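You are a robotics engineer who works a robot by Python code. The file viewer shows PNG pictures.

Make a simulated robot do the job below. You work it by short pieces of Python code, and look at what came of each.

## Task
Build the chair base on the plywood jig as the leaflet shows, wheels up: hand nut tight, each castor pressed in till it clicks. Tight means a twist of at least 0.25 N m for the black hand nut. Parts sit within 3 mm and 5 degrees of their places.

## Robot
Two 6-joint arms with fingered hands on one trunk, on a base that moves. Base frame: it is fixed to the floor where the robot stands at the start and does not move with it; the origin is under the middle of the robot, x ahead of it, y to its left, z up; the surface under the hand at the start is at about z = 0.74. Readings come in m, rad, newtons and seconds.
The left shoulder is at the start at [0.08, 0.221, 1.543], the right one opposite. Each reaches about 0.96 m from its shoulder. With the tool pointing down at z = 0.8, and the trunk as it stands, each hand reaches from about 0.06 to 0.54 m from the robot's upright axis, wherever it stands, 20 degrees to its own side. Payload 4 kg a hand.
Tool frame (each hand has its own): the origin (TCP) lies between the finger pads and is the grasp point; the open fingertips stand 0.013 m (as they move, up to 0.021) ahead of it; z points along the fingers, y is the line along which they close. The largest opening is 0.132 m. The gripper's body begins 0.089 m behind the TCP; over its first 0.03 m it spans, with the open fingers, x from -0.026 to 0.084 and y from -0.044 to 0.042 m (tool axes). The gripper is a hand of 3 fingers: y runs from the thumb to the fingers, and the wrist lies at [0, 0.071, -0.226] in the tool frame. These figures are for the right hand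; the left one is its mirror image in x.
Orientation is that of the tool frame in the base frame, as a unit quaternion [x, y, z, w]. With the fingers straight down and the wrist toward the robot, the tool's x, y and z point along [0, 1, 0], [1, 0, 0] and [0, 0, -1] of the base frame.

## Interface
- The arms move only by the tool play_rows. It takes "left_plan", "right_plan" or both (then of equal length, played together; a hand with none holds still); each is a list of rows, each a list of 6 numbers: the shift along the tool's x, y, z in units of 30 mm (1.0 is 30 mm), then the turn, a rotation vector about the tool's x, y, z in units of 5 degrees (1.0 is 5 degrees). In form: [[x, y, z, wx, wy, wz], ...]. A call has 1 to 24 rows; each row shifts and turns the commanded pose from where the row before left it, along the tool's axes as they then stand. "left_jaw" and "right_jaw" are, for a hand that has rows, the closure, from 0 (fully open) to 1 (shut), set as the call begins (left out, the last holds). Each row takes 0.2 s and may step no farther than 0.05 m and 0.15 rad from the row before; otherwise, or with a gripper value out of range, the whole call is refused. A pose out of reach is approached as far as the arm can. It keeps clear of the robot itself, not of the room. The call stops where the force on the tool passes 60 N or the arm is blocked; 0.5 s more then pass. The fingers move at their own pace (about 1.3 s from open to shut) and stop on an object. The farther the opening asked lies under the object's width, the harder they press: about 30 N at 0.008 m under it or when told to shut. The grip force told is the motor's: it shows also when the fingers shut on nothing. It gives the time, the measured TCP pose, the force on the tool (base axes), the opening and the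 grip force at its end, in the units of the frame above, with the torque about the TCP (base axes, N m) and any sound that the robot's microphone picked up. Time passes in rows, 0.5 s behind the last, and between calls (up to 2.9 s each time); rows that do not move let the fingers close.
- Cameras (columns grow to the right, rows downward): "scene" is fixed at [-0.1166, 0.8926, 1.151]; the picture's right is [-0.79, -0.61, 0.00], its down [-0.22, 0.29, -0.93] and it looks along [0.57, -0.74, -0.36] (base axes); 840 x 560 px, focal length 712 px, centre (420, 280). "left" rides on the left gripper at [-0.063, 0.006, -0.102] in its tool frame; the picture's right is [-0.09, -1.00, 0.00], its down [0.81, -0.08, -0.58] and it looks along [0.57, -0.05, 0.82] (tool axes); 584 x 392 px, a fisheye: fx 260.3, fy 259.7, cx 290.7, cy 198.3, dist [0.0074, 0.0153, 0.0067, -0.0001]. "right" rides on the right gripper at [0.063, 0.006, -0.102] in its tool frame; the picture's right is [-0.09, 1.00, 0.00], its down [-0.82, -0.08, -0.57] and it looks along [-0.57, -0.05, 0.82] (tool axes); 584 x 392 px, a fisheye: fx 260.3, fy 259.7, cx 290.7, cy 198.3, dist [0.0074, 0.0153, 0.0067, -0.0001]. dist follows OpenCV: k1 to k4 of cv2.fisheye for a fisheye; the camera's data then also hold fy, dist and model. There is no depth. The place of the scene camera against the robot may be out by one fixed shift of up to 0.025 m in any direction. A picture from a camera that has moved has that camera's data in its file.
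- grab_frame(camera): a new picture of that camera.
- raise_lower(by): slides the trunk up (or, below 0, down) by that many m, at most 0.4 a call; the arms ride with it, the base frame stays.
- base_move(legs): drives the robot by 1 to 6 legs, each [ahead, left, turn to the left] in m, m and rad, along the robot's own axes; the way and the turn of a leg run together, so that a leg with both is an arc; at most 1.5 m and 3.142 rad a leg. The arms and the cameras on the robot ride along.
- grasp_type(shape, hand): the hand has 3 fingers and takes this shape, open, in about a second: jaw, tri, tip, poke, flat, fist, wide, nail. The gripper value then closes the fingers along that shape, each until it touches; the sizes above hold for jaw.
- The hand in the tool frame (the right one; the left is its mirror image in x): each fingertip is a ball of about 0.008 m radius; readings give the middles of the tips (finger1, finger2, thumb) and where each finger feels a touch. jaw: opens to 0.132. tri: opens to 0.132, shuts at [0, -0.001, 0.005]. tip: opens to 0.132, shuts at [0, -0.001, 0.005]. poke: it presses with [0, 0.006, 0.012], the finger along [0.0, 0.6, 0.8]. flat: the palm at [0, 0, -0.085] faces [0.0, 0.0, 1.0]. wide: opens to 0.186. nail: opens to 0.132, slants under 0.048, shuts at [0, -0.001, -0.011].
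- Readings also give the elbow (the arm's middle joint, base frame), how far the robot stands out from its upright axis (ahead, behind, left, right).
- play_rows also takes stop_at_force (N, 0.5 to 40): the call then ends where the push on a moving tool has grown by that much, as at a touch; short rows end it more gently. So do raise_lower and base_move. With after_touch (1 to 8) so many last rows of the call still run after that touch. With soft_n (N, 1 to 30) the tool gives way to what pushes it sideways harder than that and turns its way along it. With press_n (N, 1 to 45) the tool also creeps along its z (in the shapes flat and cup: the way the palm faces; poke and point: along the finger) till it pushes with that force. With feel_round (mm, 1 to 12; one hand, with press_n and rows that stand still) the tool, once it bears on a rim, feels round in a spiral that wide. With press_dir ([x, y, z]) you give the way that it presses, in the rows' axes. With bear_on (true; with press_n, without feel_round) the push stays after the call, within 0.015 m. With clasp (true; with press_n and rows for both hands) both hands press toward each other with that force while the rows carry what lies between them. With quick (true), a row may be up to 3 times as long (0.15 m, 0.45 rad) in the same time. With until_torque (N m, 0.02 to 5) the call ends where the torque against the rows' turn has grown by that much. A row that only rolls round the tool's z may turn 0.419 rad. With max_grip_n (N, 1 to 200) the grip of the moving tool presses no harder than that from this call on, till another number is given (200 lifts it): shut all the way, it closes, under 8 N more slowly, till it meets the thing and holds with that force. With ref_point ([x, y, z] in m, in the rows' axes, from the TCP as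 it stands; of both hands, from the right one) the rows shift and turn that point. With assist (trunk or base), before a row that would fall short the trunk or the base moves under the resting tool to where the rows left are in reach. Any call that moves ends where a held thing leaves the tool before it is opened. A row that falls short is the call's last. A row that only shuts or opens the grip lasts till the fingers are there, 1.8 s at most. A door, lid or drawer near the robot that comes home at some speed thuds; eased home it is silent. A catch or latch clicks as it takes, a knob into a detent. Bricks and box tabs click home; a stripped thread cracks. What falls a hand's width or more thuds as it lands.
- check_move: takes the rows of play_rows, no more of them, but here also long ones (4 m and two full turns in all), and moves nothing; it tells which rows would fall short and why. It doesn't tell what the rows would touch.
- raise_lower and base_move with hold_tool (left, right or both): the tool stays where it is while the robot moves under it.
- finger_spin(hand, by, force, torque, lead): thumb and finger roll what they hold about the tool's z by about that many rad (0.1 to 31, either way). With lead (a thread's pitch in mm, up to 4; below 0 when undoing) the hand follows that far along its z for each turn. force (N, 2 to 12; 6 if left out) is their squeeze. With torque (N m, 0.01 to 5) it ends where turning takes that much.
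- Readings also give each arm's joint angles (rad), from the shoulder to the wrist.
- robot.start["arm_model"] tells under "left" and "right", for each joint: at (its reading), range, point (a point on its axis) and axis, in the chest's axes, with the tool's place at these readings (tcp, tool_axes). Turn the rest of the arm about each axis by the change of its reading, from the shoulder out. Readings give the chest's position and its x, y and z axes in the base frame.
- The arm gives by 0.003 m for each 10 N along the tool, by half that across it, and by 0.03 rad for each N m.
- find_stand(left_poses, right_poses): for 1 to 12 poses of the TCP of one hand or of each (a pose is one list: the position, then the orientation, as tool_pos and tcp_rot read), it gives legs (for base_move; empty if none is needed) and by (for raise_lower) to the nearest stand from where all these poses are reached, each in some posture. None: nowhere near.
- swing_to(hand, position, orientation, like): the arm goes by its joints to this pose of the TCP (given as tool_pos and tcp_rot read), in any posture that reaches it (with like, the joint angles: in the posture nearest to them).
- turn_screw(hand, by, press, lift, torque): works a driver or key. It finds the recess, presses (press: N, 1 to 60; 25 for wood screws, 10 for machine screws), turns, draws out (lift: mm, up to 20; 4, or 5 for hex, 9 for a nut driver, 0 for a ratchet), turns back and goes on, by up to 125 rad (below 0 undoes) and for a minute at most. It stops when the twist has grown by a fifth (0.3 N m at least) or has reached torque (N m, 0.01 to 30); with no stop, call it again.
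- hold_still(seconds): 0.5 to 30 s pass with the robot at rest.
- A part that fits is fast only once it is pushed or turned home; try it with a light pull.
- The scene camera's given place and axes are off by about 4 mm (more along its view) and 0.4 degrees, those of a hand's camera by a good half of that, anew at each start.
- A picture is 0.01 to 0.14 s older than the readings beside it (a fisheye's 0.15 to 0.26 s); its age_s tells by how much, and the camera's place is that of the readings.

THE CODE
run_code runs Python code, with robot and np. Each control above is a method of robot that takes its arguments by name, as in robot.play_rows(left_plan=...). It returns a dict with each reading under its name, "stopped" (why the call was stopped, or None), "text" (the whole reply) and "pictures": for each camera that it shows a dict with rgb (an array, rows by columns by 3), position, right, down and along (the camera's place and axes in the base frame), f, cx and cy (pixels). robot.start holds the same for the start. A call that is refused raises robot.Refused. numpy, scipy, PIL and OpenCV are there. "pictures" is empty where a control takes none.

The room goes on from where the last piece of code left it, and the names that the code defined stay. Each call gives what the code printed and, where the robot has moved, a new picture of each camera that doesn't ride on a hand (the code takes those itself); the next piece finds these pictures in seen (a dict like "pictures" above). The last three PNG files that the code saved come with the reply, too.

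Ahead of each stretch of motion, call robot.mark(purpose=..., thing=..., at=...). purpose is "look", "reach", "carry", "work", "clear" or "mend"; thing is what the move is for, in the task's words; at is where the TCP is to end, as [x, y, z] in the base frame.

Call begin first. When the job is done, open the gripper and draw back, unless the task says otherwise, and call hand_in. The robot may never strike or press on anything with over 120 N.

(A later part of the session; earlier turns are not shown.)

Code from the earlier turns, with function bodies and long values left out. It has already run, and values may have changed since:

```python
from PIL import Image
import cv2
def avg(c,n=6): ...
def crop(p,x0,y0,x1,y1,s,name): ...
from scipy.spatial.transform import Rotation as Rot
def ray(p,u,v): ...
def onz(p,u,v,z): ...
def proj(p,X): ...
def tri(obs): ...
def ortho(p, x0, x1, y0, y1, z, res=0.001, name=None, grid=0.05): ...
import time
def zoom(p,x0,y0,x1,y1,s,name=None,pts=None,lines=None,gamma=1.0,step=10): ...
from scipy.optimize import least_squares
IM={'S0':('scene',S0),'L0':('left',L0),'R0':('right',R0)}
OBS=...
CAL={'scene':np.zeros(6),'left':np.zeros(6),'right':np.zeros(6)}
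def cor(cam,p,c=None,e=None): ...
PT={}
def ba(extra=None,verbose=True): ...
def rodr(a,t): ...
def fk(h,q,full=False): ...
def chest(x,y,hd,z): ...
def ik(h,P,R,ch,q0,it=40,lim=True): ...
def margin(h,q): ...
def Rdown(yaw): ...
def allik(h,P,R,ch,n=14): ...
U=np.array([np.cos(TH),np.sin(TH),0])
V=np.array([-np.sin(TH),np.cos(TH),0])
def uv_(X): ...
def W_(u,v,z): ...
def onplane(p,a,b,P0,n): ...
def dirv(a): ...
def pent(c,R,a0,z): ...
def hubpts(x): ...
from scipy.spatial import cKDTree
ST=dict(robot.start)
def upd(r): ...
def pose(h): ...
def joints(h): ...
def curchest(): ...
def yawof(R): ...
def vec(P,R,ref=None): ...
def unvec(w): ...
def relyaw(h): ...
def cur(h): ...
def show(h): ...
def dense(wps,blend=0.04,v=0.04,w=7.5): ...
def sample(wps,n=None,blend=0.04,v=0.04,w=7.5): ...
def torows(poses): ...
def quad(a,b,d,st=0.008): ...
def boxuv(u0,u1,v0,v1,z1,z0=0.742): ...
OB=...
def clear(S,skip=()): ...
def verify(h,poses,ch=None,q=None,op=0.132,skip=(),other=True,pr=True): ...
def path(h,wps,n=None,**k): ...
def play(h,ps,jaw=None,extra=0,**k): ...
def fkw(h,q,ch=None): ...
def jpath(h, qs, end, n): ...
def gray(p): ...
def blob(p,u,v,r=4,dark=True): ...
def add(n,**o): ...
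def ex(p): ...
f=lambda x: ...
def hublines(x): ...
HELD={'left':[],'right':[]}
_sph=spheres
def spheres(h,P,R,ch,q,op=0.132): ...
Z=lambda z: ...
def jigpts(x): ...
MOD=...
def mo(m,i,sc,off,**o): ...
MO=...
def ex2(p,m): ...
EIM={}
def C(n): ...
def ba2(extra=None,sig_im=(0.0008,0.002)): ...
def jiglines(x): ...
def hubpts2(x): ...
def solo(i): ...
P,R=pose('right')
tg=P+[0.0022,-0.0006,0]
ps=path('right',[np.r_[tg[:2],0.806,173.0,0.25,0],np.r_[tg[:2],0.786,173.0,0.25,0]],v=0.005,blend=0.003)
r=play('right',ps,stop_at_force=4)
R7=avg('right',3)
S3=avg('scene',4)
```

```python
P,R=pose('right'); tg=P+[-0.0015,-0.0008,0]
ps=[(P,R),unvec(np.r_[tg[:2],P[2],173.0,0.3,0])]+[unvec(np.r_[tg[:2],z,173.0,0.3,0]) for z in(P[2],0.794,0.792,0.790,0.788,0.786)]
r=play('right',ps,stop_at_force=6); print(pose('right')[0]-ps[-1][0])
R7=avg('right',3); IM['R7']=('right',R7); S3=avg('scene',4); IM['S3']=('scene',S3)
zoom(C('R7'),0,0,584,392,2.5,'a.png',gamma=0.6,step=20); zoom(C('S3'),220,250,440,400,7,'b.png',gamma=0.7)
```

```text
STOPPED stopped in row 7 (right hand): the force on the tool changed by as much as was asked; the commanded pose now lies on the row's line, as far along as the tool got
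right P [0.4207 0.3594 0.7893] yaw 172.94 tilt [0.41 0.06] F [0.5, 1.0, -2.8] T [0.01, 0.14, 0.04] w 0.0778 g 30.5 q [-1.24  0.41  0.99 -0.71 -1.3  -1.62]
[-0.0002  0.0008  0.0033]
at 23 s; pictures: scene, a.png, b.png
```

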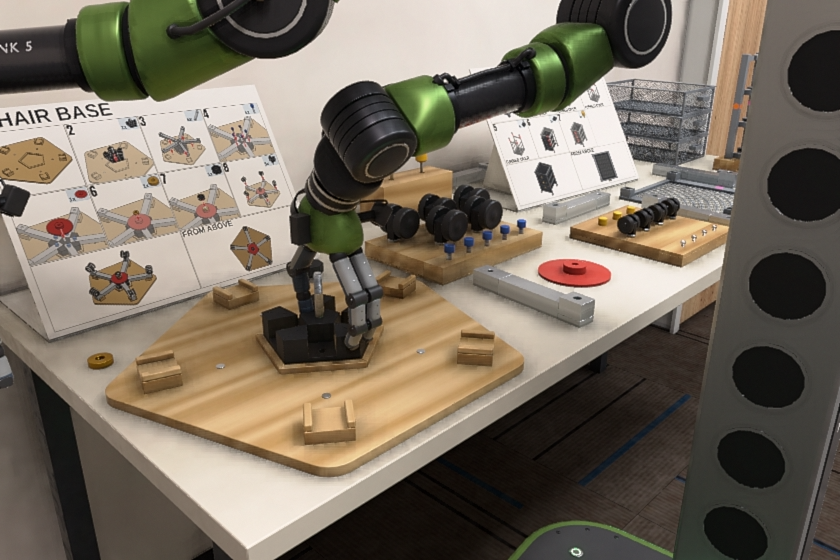

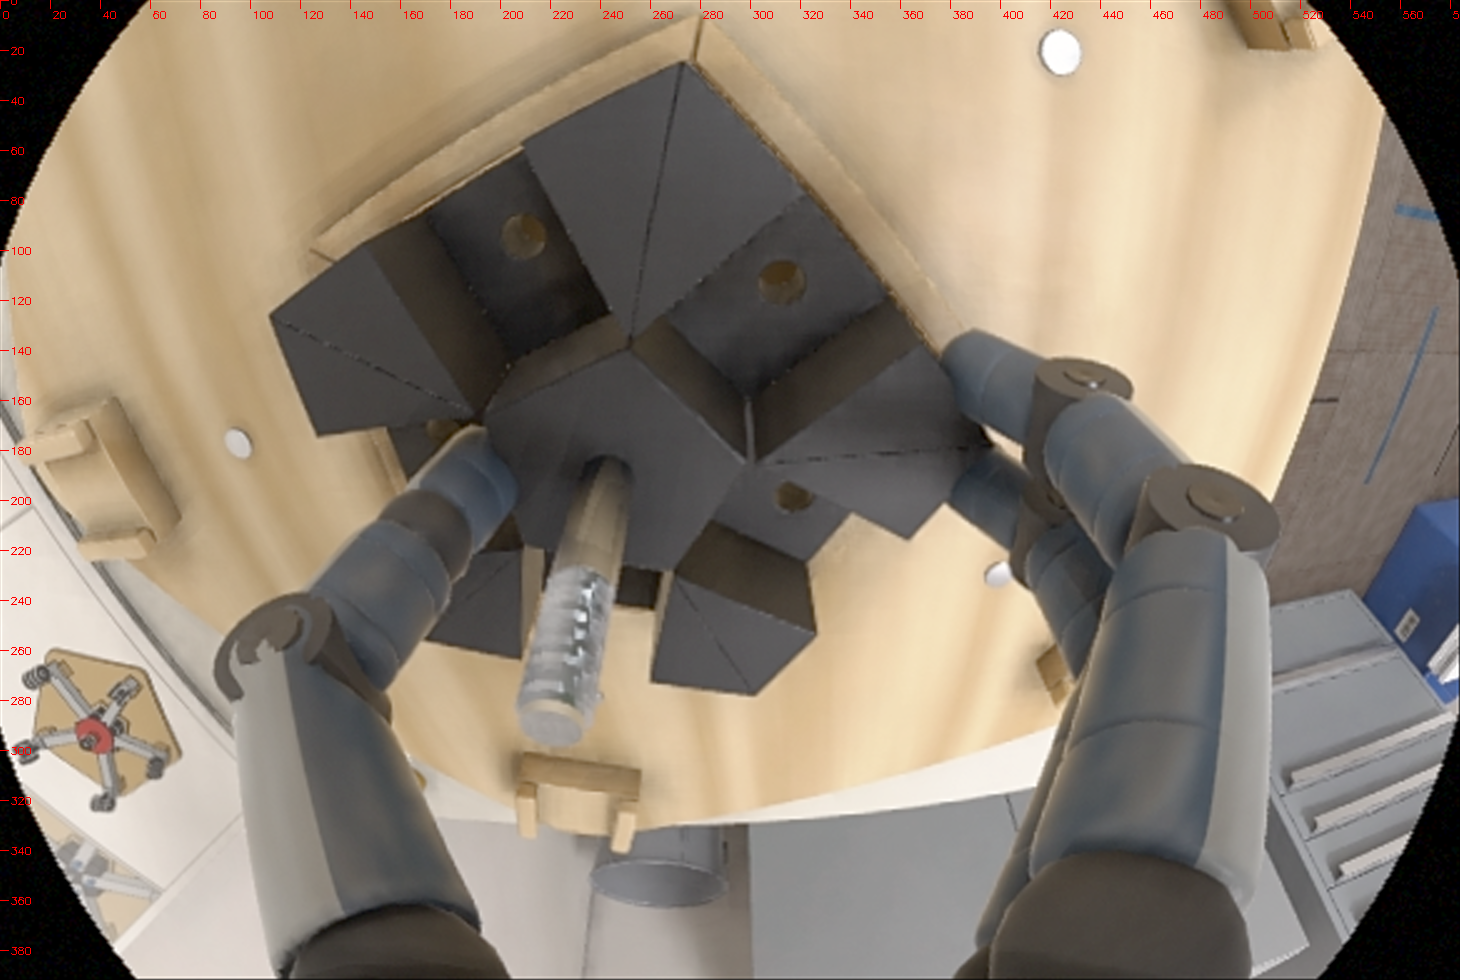

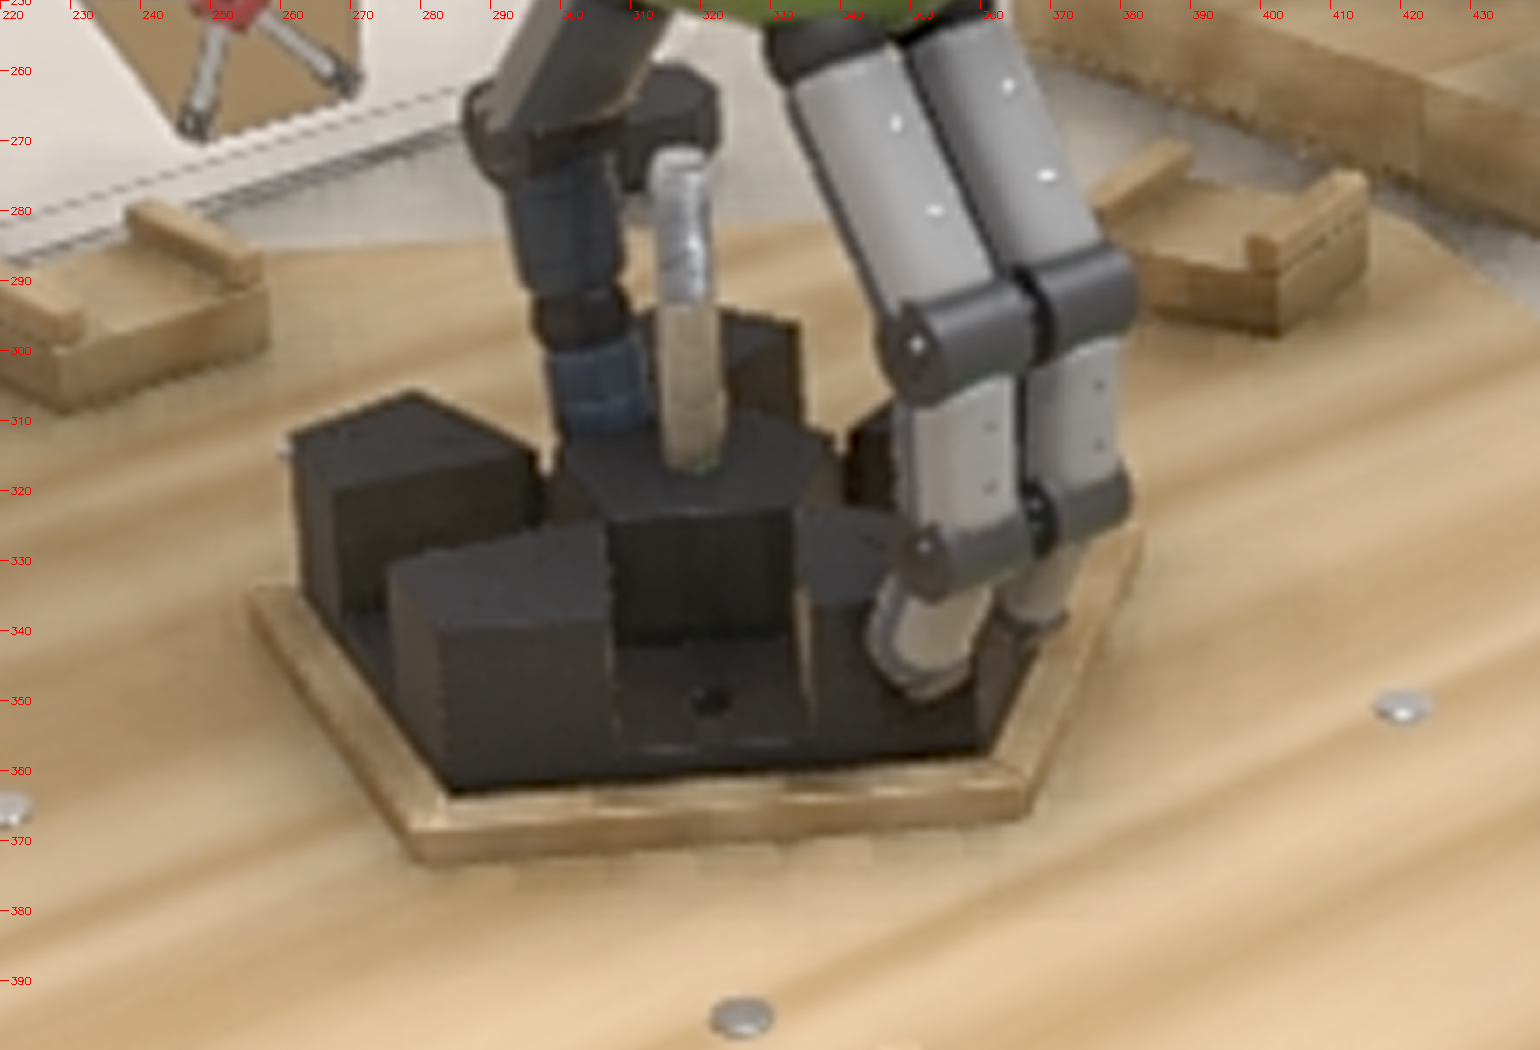

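```python
JC=MOD['jig'][1][:2].copy(); JA=MOD['jig'][1][2]
def ikg(h,P,yaw,ch,R=None):
    sg=1 if h=='left' else -1; c,Rc=ch; sh=c+Rc@np.array([0.075,0.221*sg,0]); hd=np.degrees(np.arctan2(Rc[1,0],Rc[0,0]))
    rad=np.degrees(np.arctan2(P[1]-sh[1],P[0]-sh[0])); rel=(yaw-rad+180)%360-180
    q0=np.array([sg*np.radians(rad-hd),0.2,1.2,sg*0.6*np.sin(np.radians(rel)),-1.3,sg*np.radians(rel)*0.85])
    q,e=ik(h,P,Rdown(yaw) if R is None else R,ch,q0,lim=False); return q,e,rel
legs={'L1':(PT['leg1p'],PT['leg1s']),'L2':(PT['leg2p'],PT['leg2s']),'L4':(onz(C('S0'),729,216.5,0.769),onz(C('R0'),180,295.7,0.7765))}
def head(a,b): return np.degrees(np.arctan2(b[1]-a[1],b[0]-a[0]))
for h in('right','left'):
  items={n:(a+0.085*dirv(head(a,b)),head(a,b),0.762) for n,(a,b) in legs.items() if h=='right' or n=='L1'}
  items.update({f'slot{k}':(np.r_[JC,0]+0.128*dirv(JA+72*k),JA+72*k,0.787) for k in range(5)})
  for n,(P,psi,z) in items.items():
    for o in(-90,90):
        s=f'{h} {n} psi{o:+d} yaw {(psi+o+180)%360-180:.0f}'
        for zc in(1.44,1.49,1.54,1.58):
            ms=[]
            for dz in(0,0.07):
                q,e,rel=ikg(h,np.r_[P[:2],z+dz],psi+o,chest(0.10,0.102,0,zc)); ms.append(min(margin(h,q),q[2]-0.3) if e<1e-3 else -9)
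            s+=f' | {ms[0]:5.2f} {ms[1]:5.2f}'
        print(s,'rel %.0f'%rel)
```

```text
right L1 psi-90 yaw 78 | -0.11 -0.31 |  0.04 -0.17 |  0.19 -0.02 |  0.34  0.10 rel 24
right L1 psi+90 yaw -102 |  0.62  0.45 |  0.67  0.61 |  0.74  0.65 |  0.81  0.70 rel -156
right L2 psi-90 yaw -7 | -0.01 -0.21 |  0.16 -0.07 |  0.27  0.09 | -9.00  0.24 rel 35
right L2 psi+90 yaw 173 |  0.79  0.67 |  0.89  0.75 |  0.85  0.85 |  0.61  0.94 rel -145
right L4 psi-90 yaw -103 | -0.05 -0.25 |  0.12 -0.11 |  0.33  0.05 | -9.00  0.19 rel -29
right L4 psi+90 yaw 77 |  0.66  0.55 |  0.68  0.63 |  0.68  0.68 |  0.68  0.68 rel 151
right slot0 psi-90 yaw -97 |  0.45  0.65 | -9.00  0.56 | -9.00  0.19 | -9.00 -9.00 rel -147
right slot0 psi+90 yaw 83 | -9.00 -9.00 | -9.00 -9.00 | -9.00 -9.00 | -9.00 -9.00 rel 33
right slot1 psi-90 yaw -25 | -9.00 -9.00 | -9.00 -9.00 | -9.00 -9.00 | -9.00 -9.00 rel -87
right slot1 psi+90 yaw 155 | -9.00 -9.00 | -9.00 -9.00 | -9.00 -9.00 | -9.00 -9.00 rel 93
right slot2 psi-90 yaw 47 | -9.00 -9.00 | -9.00 -9.00 | -9.00 -9.00 | -9.00 -9.00 rel -26
right slot2 psi+90 yaw -133 |  0.53  0.49 |  0.22  0.53 | -9.00  0.40 | -9.00 -9.00 rel 154
right slot3 psi-90 yaw 119 |  0.07 -0.12 |  0.24  0.01 | -0.09  0.17 | -9.00  0.32 rel 49
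right slot3 psi+90 yaw -61 |  0.78  0.67 |  0.78  0.78 |  0.72  0.78 |  0.45  0.78 rel -131
right slot4 psi-90 yaw -169 |  0.83  0.72 |  0.87  0.80 |  0.71  0.87 |  0.43  0.86 rel 140
right slot4 psi+90 yaw 11 |  0.04 -0.17 |  0.24 -0.02 | -9.00  0.15 | -9.00  0.19 rel -40
left L1 psi-90 yaw 78 |  0.79  0.56 |  0.84  0.72 |  0.90  0.82 |  0.88  0.86 rel 140
left L1 psi+90 yaw -102 | -0.03 -0.22 |  0.11 -0.09 |  0.27  0.05 |  0.43  0.17 rel -40
left slot0 psi-90 yaw -97 |  0.47  0.31 |  0.59  0.42 |  0.72  0.54 |  0.53  0.64 rel -100
left slot0 psi+90 yaw 83 |  0.26  0.10 |  0.39  0.22 |  0.53  0.34 |  0.38  0.44 rel 80
left slot1 psi-90 yaw -25 | -0.01 -0.18 |  0.13 -0.06 |  0.29  0.07 |  0.43  0.19 rel -50
left slot1 psi+90 yaw 155 |  0.79  0.62 |  0.91  0.74 |  1.01  0.86 |  0.81  0.95 rel 130
left slot2 psi-90 yaw 47 | -0.20 -0.40 | -0.06 -0.26 |  0.09 -0.12 |  0.22  0.00 rel 12
left slot2 psi+90 yaw -133 |  0.29  0.23 |  0.35  0.27 |  0.44  0.33 |  0.56  0.38 rel -168
left slot3 psi-90 yaw 119 |  0.48  0.32 |  0.53  0.47 |  0.60  0.51 |  0.66  0.56 rel 129
left slot3 psi+90 yaw -61 | -0.01 -0.19 |  0.11 -0.06 |  0.24  0.06 |  0.35  0.16 rel -51
left slot4 psi-90 yaw -169 |  0.66  0.50 |  0.75  0.63 |  0.86  0.71 |  0.94  0.79 rel -152
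left slot4 psi+90 yaw 11 | -0.16 -0.35 | -0.01 -0.21 |  0.15 -0.07 |  0.30  0.05 rel 28
at 23 s; pictures: none, as the robot has not moved
```

```python
def drawsph(p,S,name,s=2):
    im=zoom(p,0,0,p['rgb'].shape[1],p['rgb'].shape[0],s,step=50)
    for X,r,nm in S:
        z=(X-p['position'])@p['along']
        if z>0.05:
            u,v=proj(p,X)[0]; cv2.circle(im,(int(u*s),int(v*s)),int(r/z*p['f']*s),(0,255,255),1)
    Image.fromarray(im).save(name)
drawsph(C('S3'),_sph('right',*pose('right'),curchest(),joints('right'),0.078)+_sph('left',*pose('left'),curchest(),joints('left')),'a.png')
print(fk('right',joints('right'),True)[2]+curchest()[0])
for n in['leaf2','drv','ydrv','tb','leaf1TR']: print(n,uv_(PT[n]))
S=C('S0');Rr=C('R0')
br2=onz(S,638,179,.749); bl=PT['leaf2']; e=(bl-br2); e[2]=0; e/=np.linalg.norm(e); print('BR',uv_(br2),'TL',uv_(onplane(S,470,67,bl,e)),'TR',uv_(onplane(S,597.5,58,br2,e)))
print('wedge',uv_(onz(Rr,362,260,.748)),uv_(onz(Rr,297,256,.748)),uv_(onz(Rr,382,225,.745)),uv_(onz(S,482.5,184,.748)))
print('leg3',uv_(onz(Rr,407,241,0.769)),uv_(onz(Rr,383,298,0.7765)))
print('ytop',uv_(tri([(C('R1'),60.4,63.6),(S,421.5,108.5)])[0]),'gtop',uv_(tri([(C('R1'),90,162),(S,391,97),(Rr,522.5,215.7)])[0]))
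```

```text
[[ 0.1784 -0.1189  1.5474]
 [ 0.1787 -0.1188  1.4438]
 [ 0.2398  0.0548  1.1148]
 [ 0.2732  0.1506  1.0589]
 [ 0.3484  0.367   1.0194]
 [ 0.3931  0.362   0.9658]]
leaf2 [ 0.5893 -0.2486  0.7487]
drv [ 0.7596 -0.0616  0.8139]
ydrv [ 0.7583 -0.1466  0.8139]
tb [ 0.7942 -0.0092  0.8136]
leaf1TR [0.803  0.2012 1.0095]
BR [ 0.5436 -0.654   0.749 ] TL [ 0.7388 -0.2654  1.0114] TR [ 0.6894 -0.6704  1.0103]
wedge [ 0.7612 -0.3473  0.748 ] [ 0.6412 -0.3347  0.748 ] [ 0.7798 -0.2642  0.745 ] [ 0.7735 -0.3632  0.748 ]
leg3 [ 0.8228 -0.2795  0.769 ] [ 0.8218 -0.4387  0.7765]
ytop [ 0.7594 -0.1446  0.9403] gtop [ 0.758  -0.0622  0.9698]
at 23 s; pictures: a.png
```

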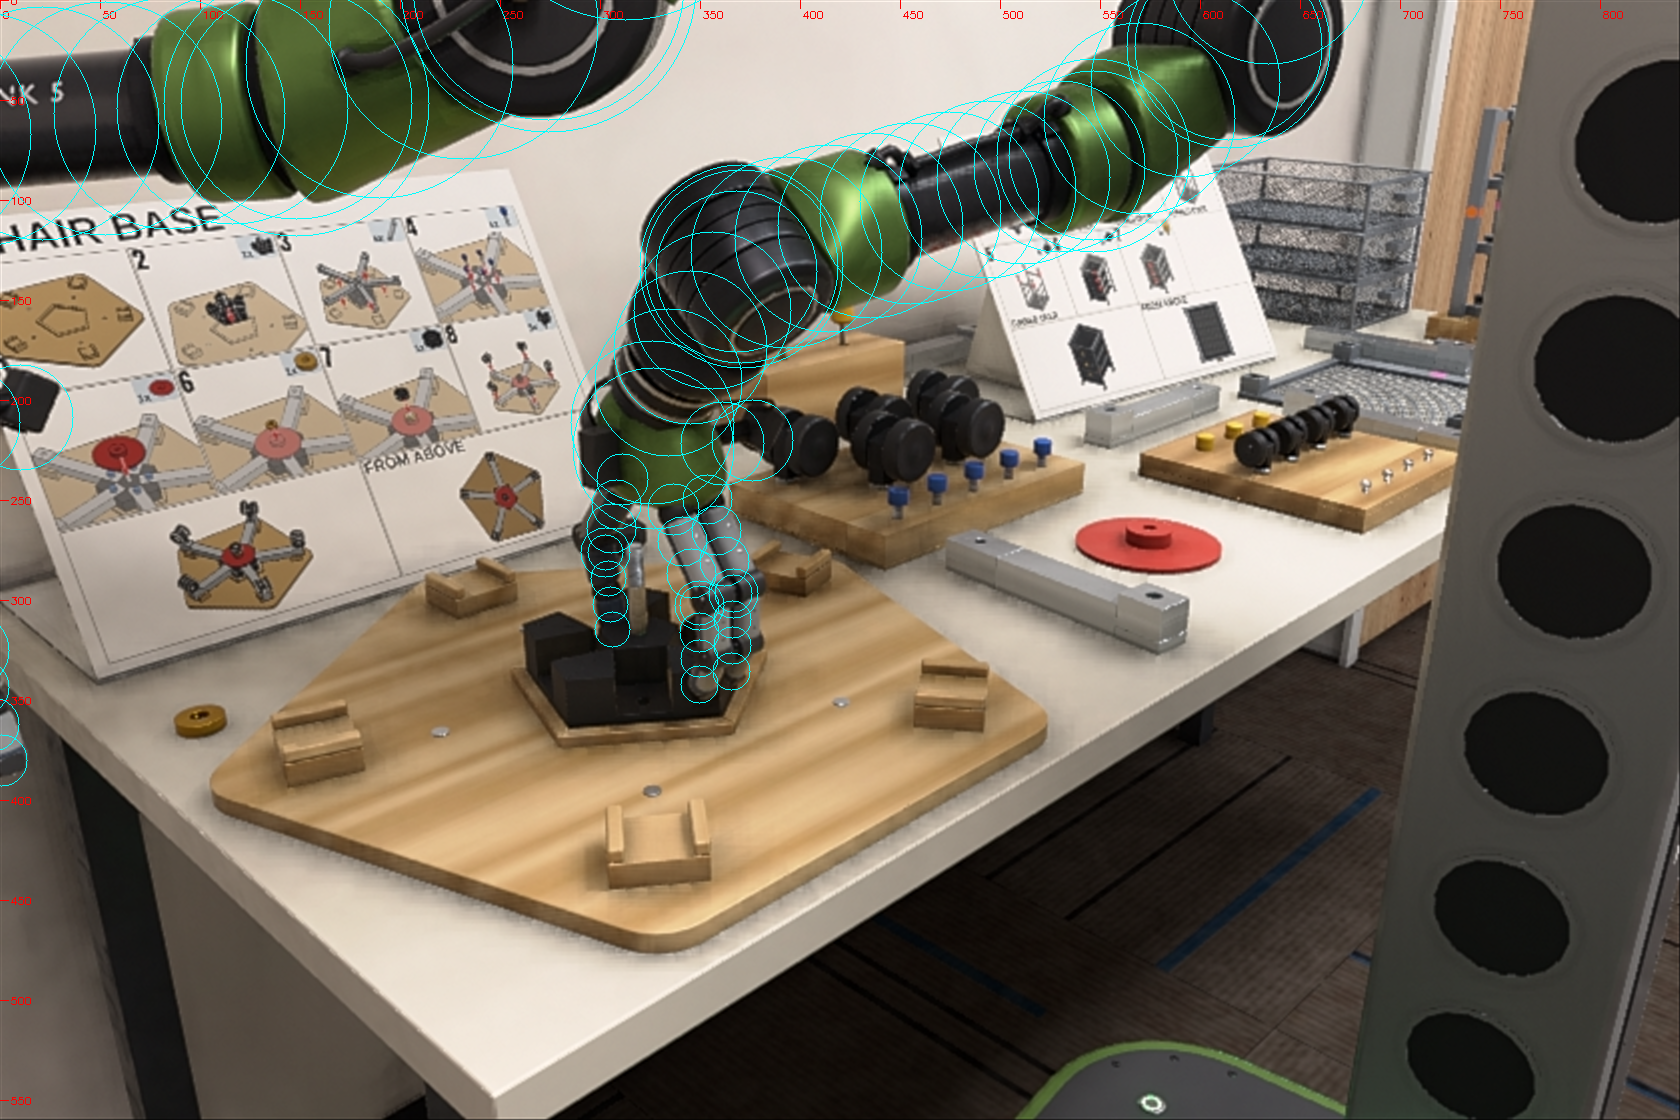

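```python
OB['leaf2']=np.r_[quad(W_(.589,-.2486,.747),W_(.5436,-.654,.747),W_(.741,-.2654,1.012),0.005),quad(W_(.768,-.35,.745),W_(.745,-.58,.745),W_(.67,-.338,.89)),quad(W_(.782,-.264,.749),W_(.735,-.675,.749),W_(.74,-.26,.749))]
OB['yellow']=boxuv(.746,.772,-.159,-.132,.945); OB['green']=boxuv(.736,.782,-.085,-.039,.972); OB['toolblock']=boxuv(.722,.796,-.2,-.007,.815)
OB['wall']=quad(W_(.885,-1.2,.7),W_(.885,1.0,.7),W_(.885,-1.2,1.5),0.008)
TR={k:cKDTree(v) for k,v in OB.items()}
def _sph(h,P,R,ch,q,op=0.132):
    sx=1 if h=='right' else -1; S=[]
    def cap(a,b,r,n,nm): S.extend([(a+(b-a)*(k/max(n-1,1)),r,nm) for k in range(n)])
    T=lambda x,y,z:P+R@np.array([sx*x,y,z]); g=op/2+0.008; gk=0.03+0.55*g
    for x in(.012,-.012): cap(T(x,.025,-.095),T(x,gk,-.05),.013,4,'finger'); cap(T(x,gk,-.05),T(x,g+.004,-.012),.012,3,'finger'); cap(T(x,g,.004),T(x,g,.004),.009,1,'finger')
    cap(T(0,-.025,-.095),T(0,-gk,-.05),.014,4,'thumb'); cap(T(0,-gk,-.05),T(0,-g-.004,-.012),.012,3,'thumb'); cap(T(0,-g,.004),T(0,-g,.004),.009,1,'thumb')
    cap(T(0,0,-.12),T(0,.0,-.135),.045,2,'palm'); cap(T(.045,.006,-.115),T(.068,.006,-.112),.024,2,'cam'); cap(T(0,.015,-.16),T(0,.071,-.226),.038,4,'hand')
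    c,Rc=ch; pts=fk(h,q,True)[2]@Rc.T+c; d=(pts[3]-pts[4])/np.linalg.norm(pts[3]-pts[4])
    cap(pts[4],pts[4],.052,1,'wrist'); cap(pts[4]+.03*d,pts[4]+.07*d,.044,3,'fore1'); cap(pts[4]+.09*d,pts[4]+.19*d,.036,6,'fore2'); cap(pts[4]+.21*d,pts[2],.052,5,'fore3'); cap(pts[2],pts[1],.06,8,'upper')
    return S
L3p,L3s=W_(.8228,-.2795,.769),W_(.8218,-.4387,.7765); psi3=head(L3p,L3s)
def g3(s,al,be,z=0.763):
    R=Rot.from_rotvec(np.radians(al)*V).as_matrix()@Rot.from_rotvec(-np.radians(be)*U).as_matrix()@Rdown(psi3-90)
    return np.r_[(L3p+s*dirv(psi3))[:2],z],R
P,R=g3(.04,10,20); print(uv_(P),uv_(P+R@[0,.071,-.226]))
def ev3(h,s,al,be,bu,bv,hd,zc,dzs=(0,0.03,0.08),pr=False):
    b=W_(bu,bv,0); ch=chest(b[0],b[1],np.radians(hd),zc); P,R=g3(s,al,be); q=None; c=(9,); m=9
    for dz in dzs:
        if q is None: q,e,rel=ikg(h,P,psi3-90,ch,R)
        q,e=ik(h,P+Z(dz),R,ch,q,lim=False)
        if e>1e-3: return -0.05-e
        m=min(m,margin(h,q),q[2]-0.3); S_=_sph(h,P+Z(dz),R,ch,q,0.05); X=np.array([a[0] for a in S_]); r=np.array([a[1] for a in S_])
        for k in('wall','leaf2','yellow','green','toolblock'):
            d=TR[k].query(X,distance_upper_bound=0.15)[0]-r; i=d.argmin(); c=min(c,(d[i],k,S_[i][2],dz))
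            if pr and dz==0: print('   ',k,round(d[i],3),S_[i][2])
        if pr: print('  ',dz,np.round(q,2))
    return c[0]+min(0,m-0.08)*0.1
from scipy.optimize import differential_evolution
for h in('right','left'):
  for (s,al) in[(0.04,10),(0.04,15),(0.08,15),(0.0,10)]:
    t0=time.time()
    o=differential_evolution(lambda x:-ev3(h,s,al,*x),[(0,35),(0,.15),(-.5,.3),(-50,20),(1.25,1.58)],maxiter=14,popsize=7,seed=1,polish=False,tol=0)
    print(h,s,al,o.x,-o.fun,round(time.time()-t0)); ev3(h,s,al,*o.x,pr=True)
```

```text
[ 0.8225 -0.3195  0.763 ] [ 0.7895 -0.2418  0.9843]
right 0.04 10 [29.3094  0.1375  0.1576  1.9383  1.302 ] -0.005506070849478715 20
    wall -0.005 thumb
    leaf2 0.007 finger
    yellow -0.001 fore1
    green 0.061 fore1
    toolblock 0.046 palm
   0 [ 0.43  0.52  1.07 -0.27 -0.95  2.72]
   0.03 [ 0.43  0.52  1.17 -0.26 -1.04  2.69]
   0.08 [ 0.43  0.53  1.29 -0.24 -1.17  2.65]
right 0.04 15 [34.6842  0.1036  0.1575 19.8184  1.3816] -0.011198704004139748 24
    wall -0.011 palm
    leaf2 0.008 finger
    yellow -0.011 fore1
    green 0.04 fore1
    toolblock 0.04 palm
   0 [ 0.8   0.61  0.66 -0.44 -0.68  2.78]
   0.03 [ 0.8   0.56  0.84 -0.38 -0.8   2.7 ]
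   0.08 [ 0.8   0.52  1.06 -0.33 -0.96  2.62]
right 0.08 15 [34.9264  0.0748  0.0773 -1.4685  1.2611] -0.010873681231717565 23
    wall -0.011 palm
    leaf2 0.002 fore1
    yellow 0.022 fore1
    green 0.091 fore1
    toolblock 0.068 palm
   0 [ 0.24  0.83  0.62 -0.49 -0.92  2.9 ]
   0.03 [ 0.24  0.8   0.76 -0.45 -1.02  2.83]
   0.08 [ 0.24  0.79  0.92 -0.42 -1.16  2.76]
right 0.0 10 [19.1389  0.1053  0.207  -0.2482  1.285 ] -0.006273320749802944 23
    wall -0.006 thumb
    leaf2 0.006 finger
    yellow 0.007 fore1
    green 0.055 fore1
    toolblock 0.035 finger
   0 [ 0.44  0.72  0.83 -0.1  -0.95  2.7 ]
   0.03 [ 0.44  0.71  0.93 -0.09 -1.05  2.69]
   0.08 [ 0.44  0.72  1.07 -0.09 -1.19  2.68]
left 0.04 10 [ 29.3065   0.1193  -0.2741 -29.0892   1.361 ] -0.005505097856159274 19
    wall -0.005 thumb
    leaf2 0.007 finger
    yellow 0.005 fore1
    green 0.067 fore1
    toolblock 0.011 cam
   0 [ 0.18  0.42  1.06  0.35 -0.87 -2.85]
   0.03 [ 0.18  0.41  1.17  0.33 -0.96 -2.81]
   0.08 [ 0.18  0.4   1.33  0.3  -1.1  -2.76]
left 0.04 15 [ 34.6723   0.1108  -0.1946 -30.4795   1.4001] -0.011202339642697186 23
    wall -0.011 palm
    leaf2 0.008 finger
    yellow -0.008 fore1
    green 0.044 fore1
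    toolblock 0.011 cam
   0 [ 0.11  0.65  0.52  0.52 -0.61 -2.89]
   0.03 [ 0.11  0.57  0.76  0.43 -0.75 -2.78]
   0.08 [ 0.11  0.52  1.    0.36 -0.92 -2.68]
left 0.08 15 [ 34.7938   0.1296  -0.1037 -29.3242   1.2793] -0.010917297824625416 25
    wall -0.011 palm
    leaf2 0.011 finger
    yellow -0.004 fore1
    green 0.057 fore2
    toolblock 0.029 cam
   0 [-0.13  0.65  0.9   0.2  -0.88 -2.4 ]
   0.03 [-0.13  0.64  1.    0.18 -0.98 -2.38]
   0.08 [-0.13  0.65  1.14  0.17 -1.12 -2.35]
left 0.0 10 [ 19.0318   0.0462  -0.1762 -34.923    1.2708] -0.006313167929622157 21
    wall -0.006 thumb
    leaf2 0.006 finger
    yellow 0.004 fore1
    green 0.056 fore1
    toolblock 0.024 cam
   0 [ 0.18  0.66  0.98  0.1  -1.05 -2.71]
   0.03 [ 0.18  0.66  1.07  0.09 -1.13 -2.7 ]
   0.08 [ 0.18  0.68  1.18  0.09 -1.26 -2.69]
at 23 s; pictures: none, as the robot has not moved
```

```python
HELD['right']=[]
P,R=pose('right')
robot.mark(purpose='clear',thing='hub',at=(P+[-0.02,-0.05,0.10]).tolist())
r=upd(robot.play_rows(right_plan=[[0]*6],right_jaw=0.25)); show('right')
ps=path('right',[np.r_[P+[0,0,0.06],173],np.r_[P+[-0.01,-0.06,0.11],168]],v=0.03,blend=0.03)
verify('right',ps,op=0.1)
r=play('right',ps)
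R8=avg('right',4); IM['R8']=('right',R8); S4=avg('scene',6); IM['S4']=('scene',S4)
MOD['hub2']=[hubpts,MOD['hub0'][1]+np.r_[JC-MOD['hub0'][1][:2],172.8-158.9,0,.012,.012,0,.012,0,0]]
zoom(C('R8'),0,0,584,392,3,'a.png',gamma=0.6,step=20); zoom(C('S4'),220,250,440,400,7,'b.png',gamma=0.7)
```

```text
right P [0.42   0.358  0.7898] yaw 172.87 tilt [ 0.32 -0.02] F [-0.3, 0.2, -0.7] T [-0.02, -0.01, -0.01] w 0.0983 g 0.1 q [-1.24  0.4   0.99 -0.71 -1.3  -1.61]
right 6 rows; ikerr 0.0000 margin (0.36, 4, 6) dq 0.14 clear (9,) other arm 0.020 qend [-1.21  0.23  1.56 -0.69 -1.64 -1.83]
right P [0.4117 0.2983 0.8988] yaw 168.23 tilt [ 0.31 -0.19] F [0.1, 1.0, -0.4] T [-0.03, 0.0, 0.0] w 0.098 g 0.0 q [-1.22  0.22  1.58 -0.69 -1.65 -1.83]
at 26 s; pictures: scene, a.png, b.png
```

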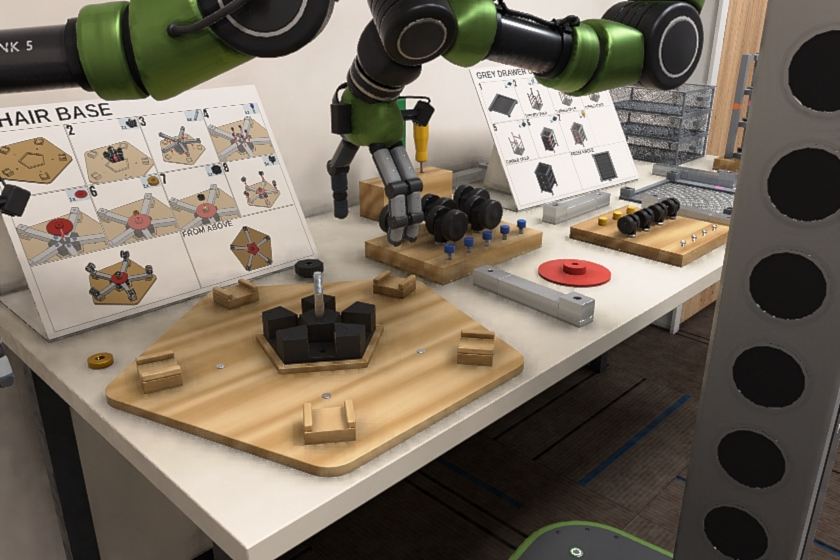

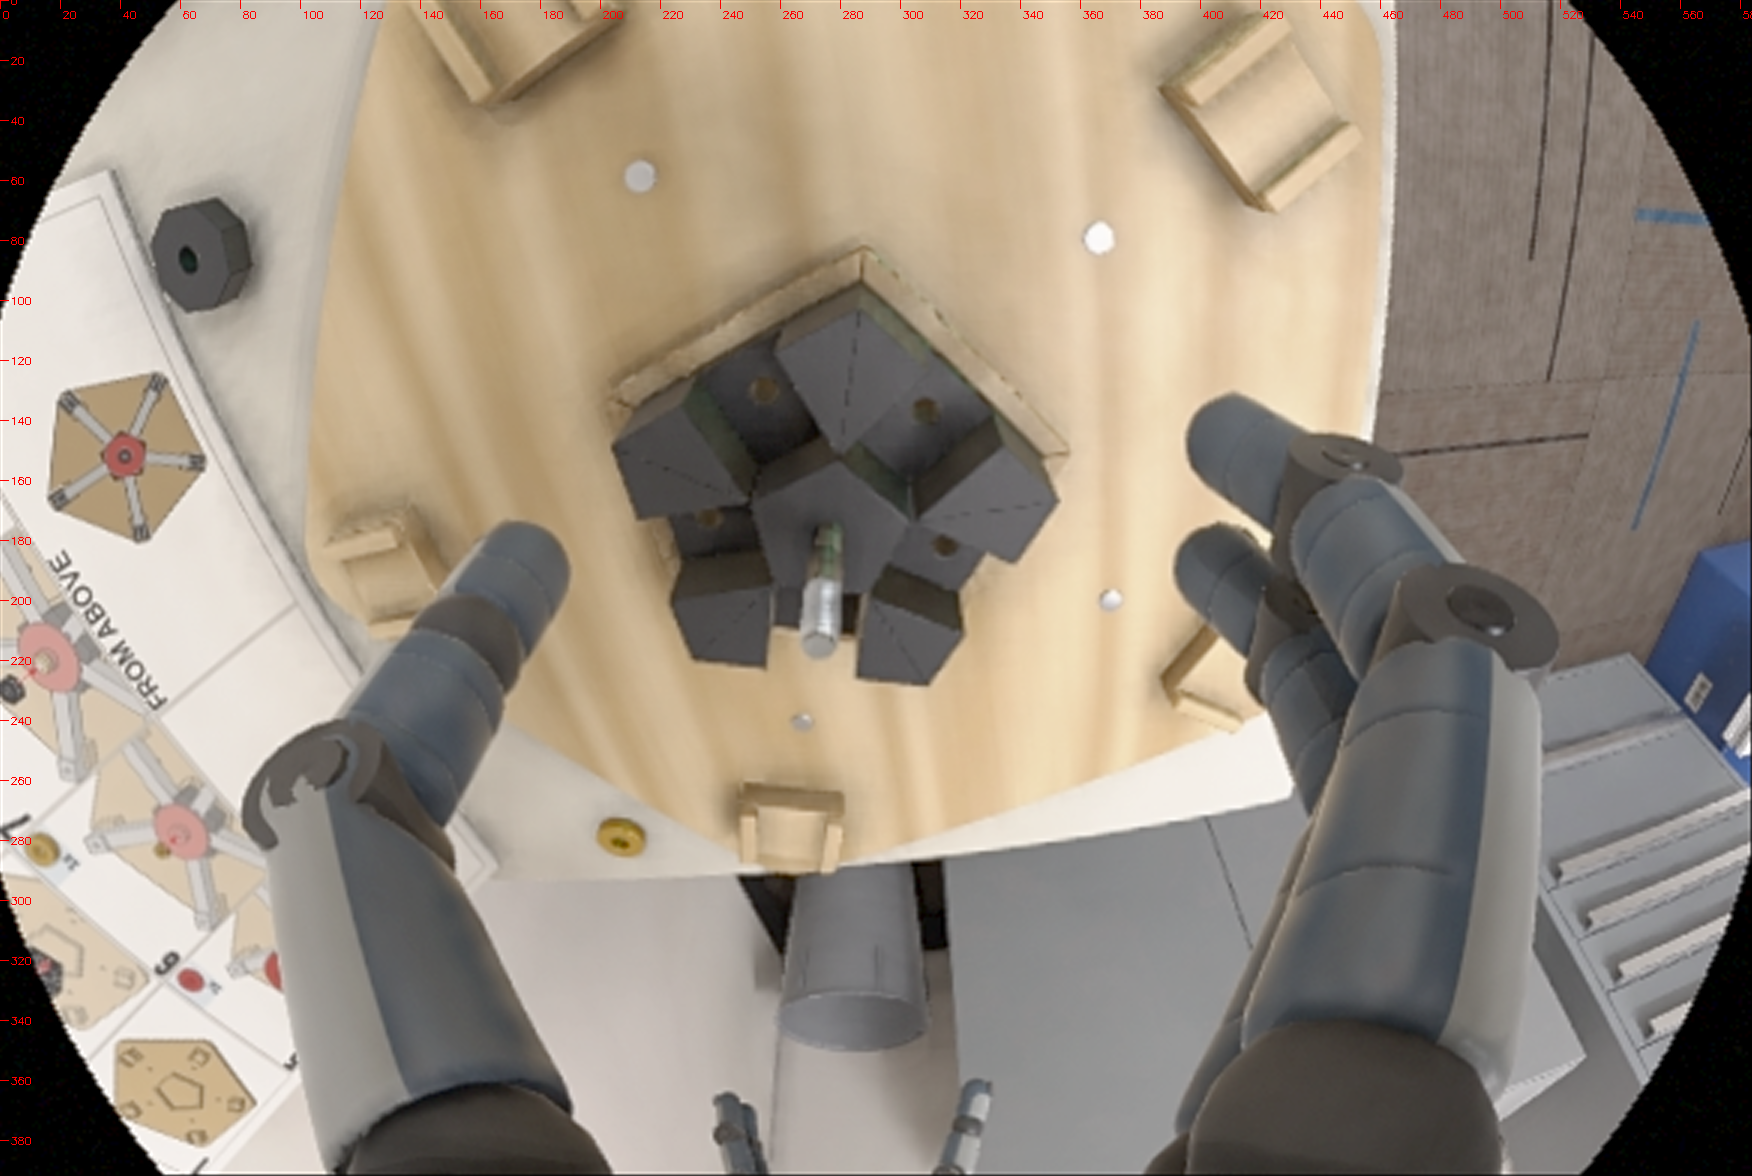

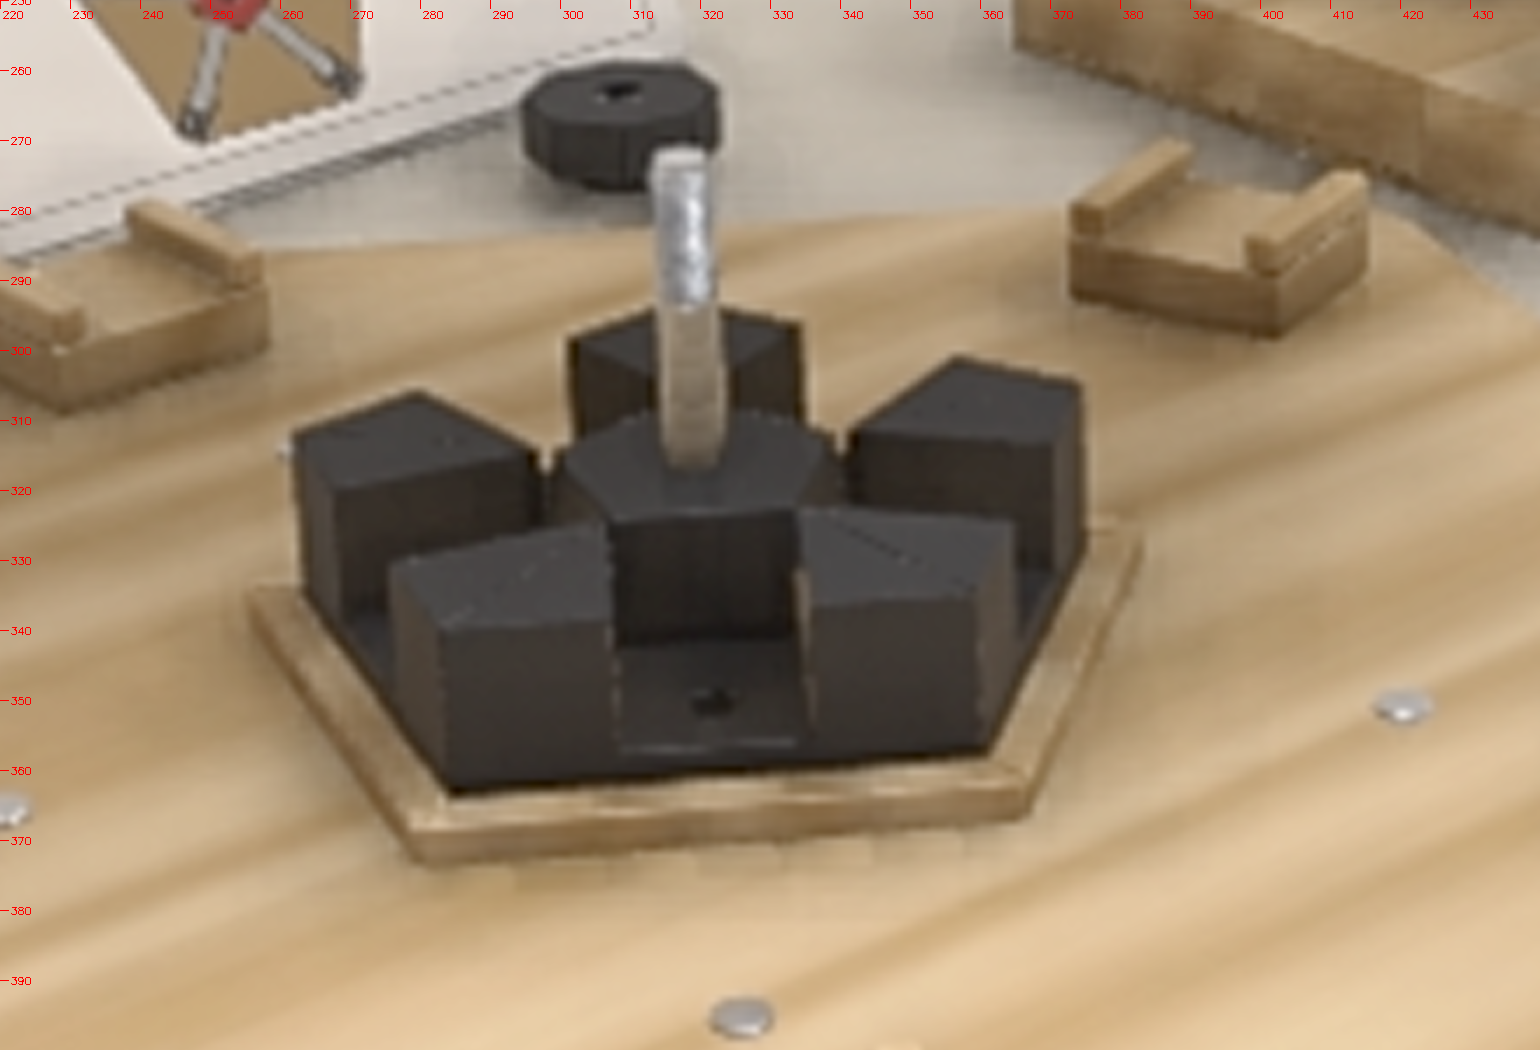

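```python
mo('jig','R8',3,(0,0),s4=(640,176),s3=(1099,237),s2=(1111,599),s1=(802,721),no3=(864,246),no2=(1069,454),cb3ip=(1160,88),ct3im=(1277,211),ct3om=(1361,141),cb1im=(738,785),cb1ip=(845,793),ct1om=(741,862),ct1op=(836,872))
mo('hub2','R8',3,(0,0),t0=(1059,500),t2=(612,449),t3=(692,659),t4=(928,686),ot2m=(636,520),ot2p=(670,605),ot3m=(766,668),ot3p=(856,677),ot4m=(963,631),ot4p=(1015,563),ot1m=(777,352),t1=(859,307),h0=(926,410),h1=(764,390),h4=(945,545))
mo('hub2','S4',7,(220,250),t3=(292,435),t4=(441,630),t0=(976,595),t1=(1081,382),ot3m=(332,490),ot3p=(389,562),ot4m=(611,616),ot4p=(807,603),ot0m=(1014,521),ot0p=(1052,441),ot1m=(959,355),ot1p=(802,323),ot2m=(567,340),ot2p=(417,390),h4=(713,702))
mo('jig','R7',2.5,(0,0),s3=(1060,52),s0=(238,443),s2=(998,574),no3=(701,16),no4=(310,250),cb1im=(521,754),cb1ip=(640,770))
mo('hub2','R7',2.5,(0,0),t1=(684,60),t2=(270,315),t4=(754,696),ot1m=(522,143),ot2m=(317,436),ot4p=(907,540),ot4m=(816,633),ot3p=(650,682),ot3m=(520,658),h0=(782,282),h1=(523,237),h4=(793,497))
add('nut',R8=(62.7,86.7)); add('washer',R8=(207,280.3)); add('tcorner',R8=(429.7,266.3)); add('stud2',R8=(273.3,214),S4=(317,271.7))
def ex3(p,m): return ex2(p,m)+[(m['hub2'][4]-m['jig'][3])/0.0003]
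ba2(ex3); print(PT['stud2'],PT['nut'],PT['washer'])
print(onz(C('S0'),729,216.5,0.769),onz(C('R0'),180,295.7,0.7765))
```

```text
jig [ 0.441   0.356  -7.1619  0.7561  0.1196  0.0813  0.072   0.0068  0.166   0.204   0.0234  0.0163  0.0137  0.0207]
hub0 [  0.7472   0.0018 158.9461   0.0713   0.7447   0.782    0.0157   0.7578   0.0215   0.0431]
hub1 [  0.4388   0.3567 172.4334   0.0714   0.7826   0.82     0.0157   0.7957   0.0215   0.0431  -1.2029  -0.2768]
hub2 [  0.4409   0.3564 172.7272   0.0712   0.7561   0.7934   0.0158   0.7693   0.0215   0.0431]
S0 rms 0.36 [0.] {}
L0 rms 0.20 [ 0.1  0.  -0.  -0.3  0.6  0.4] {}
R0 rms 0.28 [-0.   0.2 -0.1 -0.1 -0.2 -1. ] {}
R1 rms 0.31 [ 0.1  0.   0.2 -1.3 -0.6  0.8] {}
R2 rms 0.42 [-0.2  0.6  0.9 -0.3 -0.8 -0.1] {}
R3 rms 0.48 [-0.2 -0.  -0.2 -0.5 -0.9  0.3] {'hub0.h1': [-1.4, 0.8]}
R4 rms 0.32 [-0.5 -0.2 -0.4 -0.3 -0.2  0.7] {}
R6 rms 0.73 [-0.  -1.  -2.1  1.8 -1.8 -0.4] {'washer': [-1.6, 0.5], 'jig.no4': [-1.5, -0.2], 'jig.s0': [-1.9, 0.7], 'jig.s2': [1.9, 1.0]}
S2 rms 0.49 [0.] {}
R7 rms 0.46 [ 0.3  0.  -0.2  1.2  1.5  1.5] {'jig.cb1im': [1.5, -0.9]}
R8 rms 0.61 [ 0.5  0.5  3.4 -1.1  2.9 -0.9] {'jig.cb1im': [3.0, -0.7], 'hub2.ot2p': [-0.3, -1.7]}
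S4 rms 0.32 [0.] {}
{'scene': array([-0.0038,  0.0068,  0.0047, -0.0082,  0.007 , -0.0017]), 'left': array([ 0.0005,  0.0003, -0.0001, -0.0011,  0.0025,  0.0015]), 'right': array([ 0.0004,  0.0018,  0.0014, -0.0035, -0.0025,  0.0035])}
[0.4406 0.3557 0.8482] [0.6375 0.1831 0.7642] [0.6259 0.531  0.7513]
[ 0.194 -0.454  0.769] [ 0.3473 -0.4881  0.7765]
at 26 s; pictures: none, as the robot has not moved
```

```python
r=robot.grab_frame(camera='right'); p=r['pictures']['right']; print({k:v for k,v in r.items() if k not in('pictures','text')}); print(p['position'],R8['position'],p['age_s'],R8['age_s'],ST['clock'])
for nm,(u,v) in dict(s4=(213.3,58.7),s3=(366.3,79),h0=(308.7,136.7)).items(): print(nm,blob(p,u,v,8,nm=='h0'),blob(R8,u,v,8,nm=='h0'))
```

```text
{'stopped': None, 'taken': ''}
[0.391  0.2377 1.0011] [0.391  0.2377 1.0011] 0.224 0.224 25.9
s4 (np.float64(213.1), np.float64(58.74)) (np.float64(213.1), np.float64(58.73))
s3 (np.float64(366.46), np.float64(79.37)) (np.float64(366.44), np.float64(79.37))
h0 (np.float64(312.02), np.float64(142.32)) (np.float64(311.87), np.float64(142.28))
at 26 s; pictures: none, as the robot has not moved
```

```python
def play2(psl,psr,lj=None,rj=None,extra=0,**k):
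    rl=torows(psl)+[[0]*6]*extra; rr=torows(psr)+[[0]*6]*extra; n=max(len(rl),len(rr)); rl+=[[0]*6]*(n-len(rl)); rr+=[[0]*6]*(n-len(rr))
    nch=int(np.ceil(n/24)); sz=int(np.ceil(n/nch))
    for i in range(0,n,sz):
        a=dict(left_plan=rl[i:i+sz],right_plan=rr[i:i+sz])
        if lj is not None: a['left_jaw']=lj
        if rj is not None: a['right_jaw']=rj
        r=upd(robot.play_rows(**a,**k))
        if r['stopped']: print('STOPPED',r['stopped']); break
    show('left'); show('right'); return r
def jaw(op): return float(np.clip(1-op/0.132,0,1))
def chk(h,ps):
    rows=torows(ps); 
    if len(rows)>24:
        k=int(np.ceil((len(ps)-1)/24)); sub=ps[::k]+([ps[-1]] if (len(ps)-1)%k else []); rows=torows(sub)
    t=robot.check_move(**{h+'_plan':rows})['text'].split('\n')[0]; print(t); return 'fall short' not in t
g4=np.array([0.277,-0.4724,0.762])
psr=path('right',[(0.43,-0.10,0.91,125),np.r_[g4[:2],0.90,80],np.r_[g4[:2],0.85,77.5]],blend=[0.25,0.06],v=0.048,n=22)
print(max(np.linalg.norm(r[:3]) for r in torows(psr))*0.03)
verify('right',psr,op=0.08); ok=chk('right',psr)
ql=joints('left')+[0.2,0.62,0.1,0.0,0.25,0]; print(fkw('left',ql)[0],fk('left',ql,True)[2]+curchest()[0])
psl=jpath('left',[ql],fkw('left',ql),22); verify('left',psl); ok2=chk('left',psl)
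```

```text
0.04052855365554019
right 22 rows; ikerr 0.0000 margin (0.24, 4, 5) dq 0.21 clear (0.027, 'kit', 'finger', 22) other arm 0.042 qend [ 1.19 -0.2   1.9  -0.41 -1.13 -2.48]
right hand would fall short: row 14, 15, 16, 17, 18, 19, 20, 21 (row 14: the arm would meet the robot's body; short by 0.011 m and 0.017 rad; another posture of the arm reaches the last pose; with assist the robot looks for a place from which the rows are in reach)
[0.6423 0.9921 1.3375] [[0.1785 0.3222 1.5482]
 [0.1788 0.3223 1.4446]
 [0.4009 0.6076 1.3379]
 [0.4685 0.6947 1.3731]
 [0.5826 0.8419 1.5123]
 [0.5735 0.882  1.4557]]
left 22 rows; ikerr 0.0000 margin (0.02, 4, 1) dq 0.03 clear (9,) other arm 0.046 qend [ 0.91  1.18  1.03 -0.48 -1.76 -0.8 ]
every row is in reach
at 26 s; pictures: scene
```

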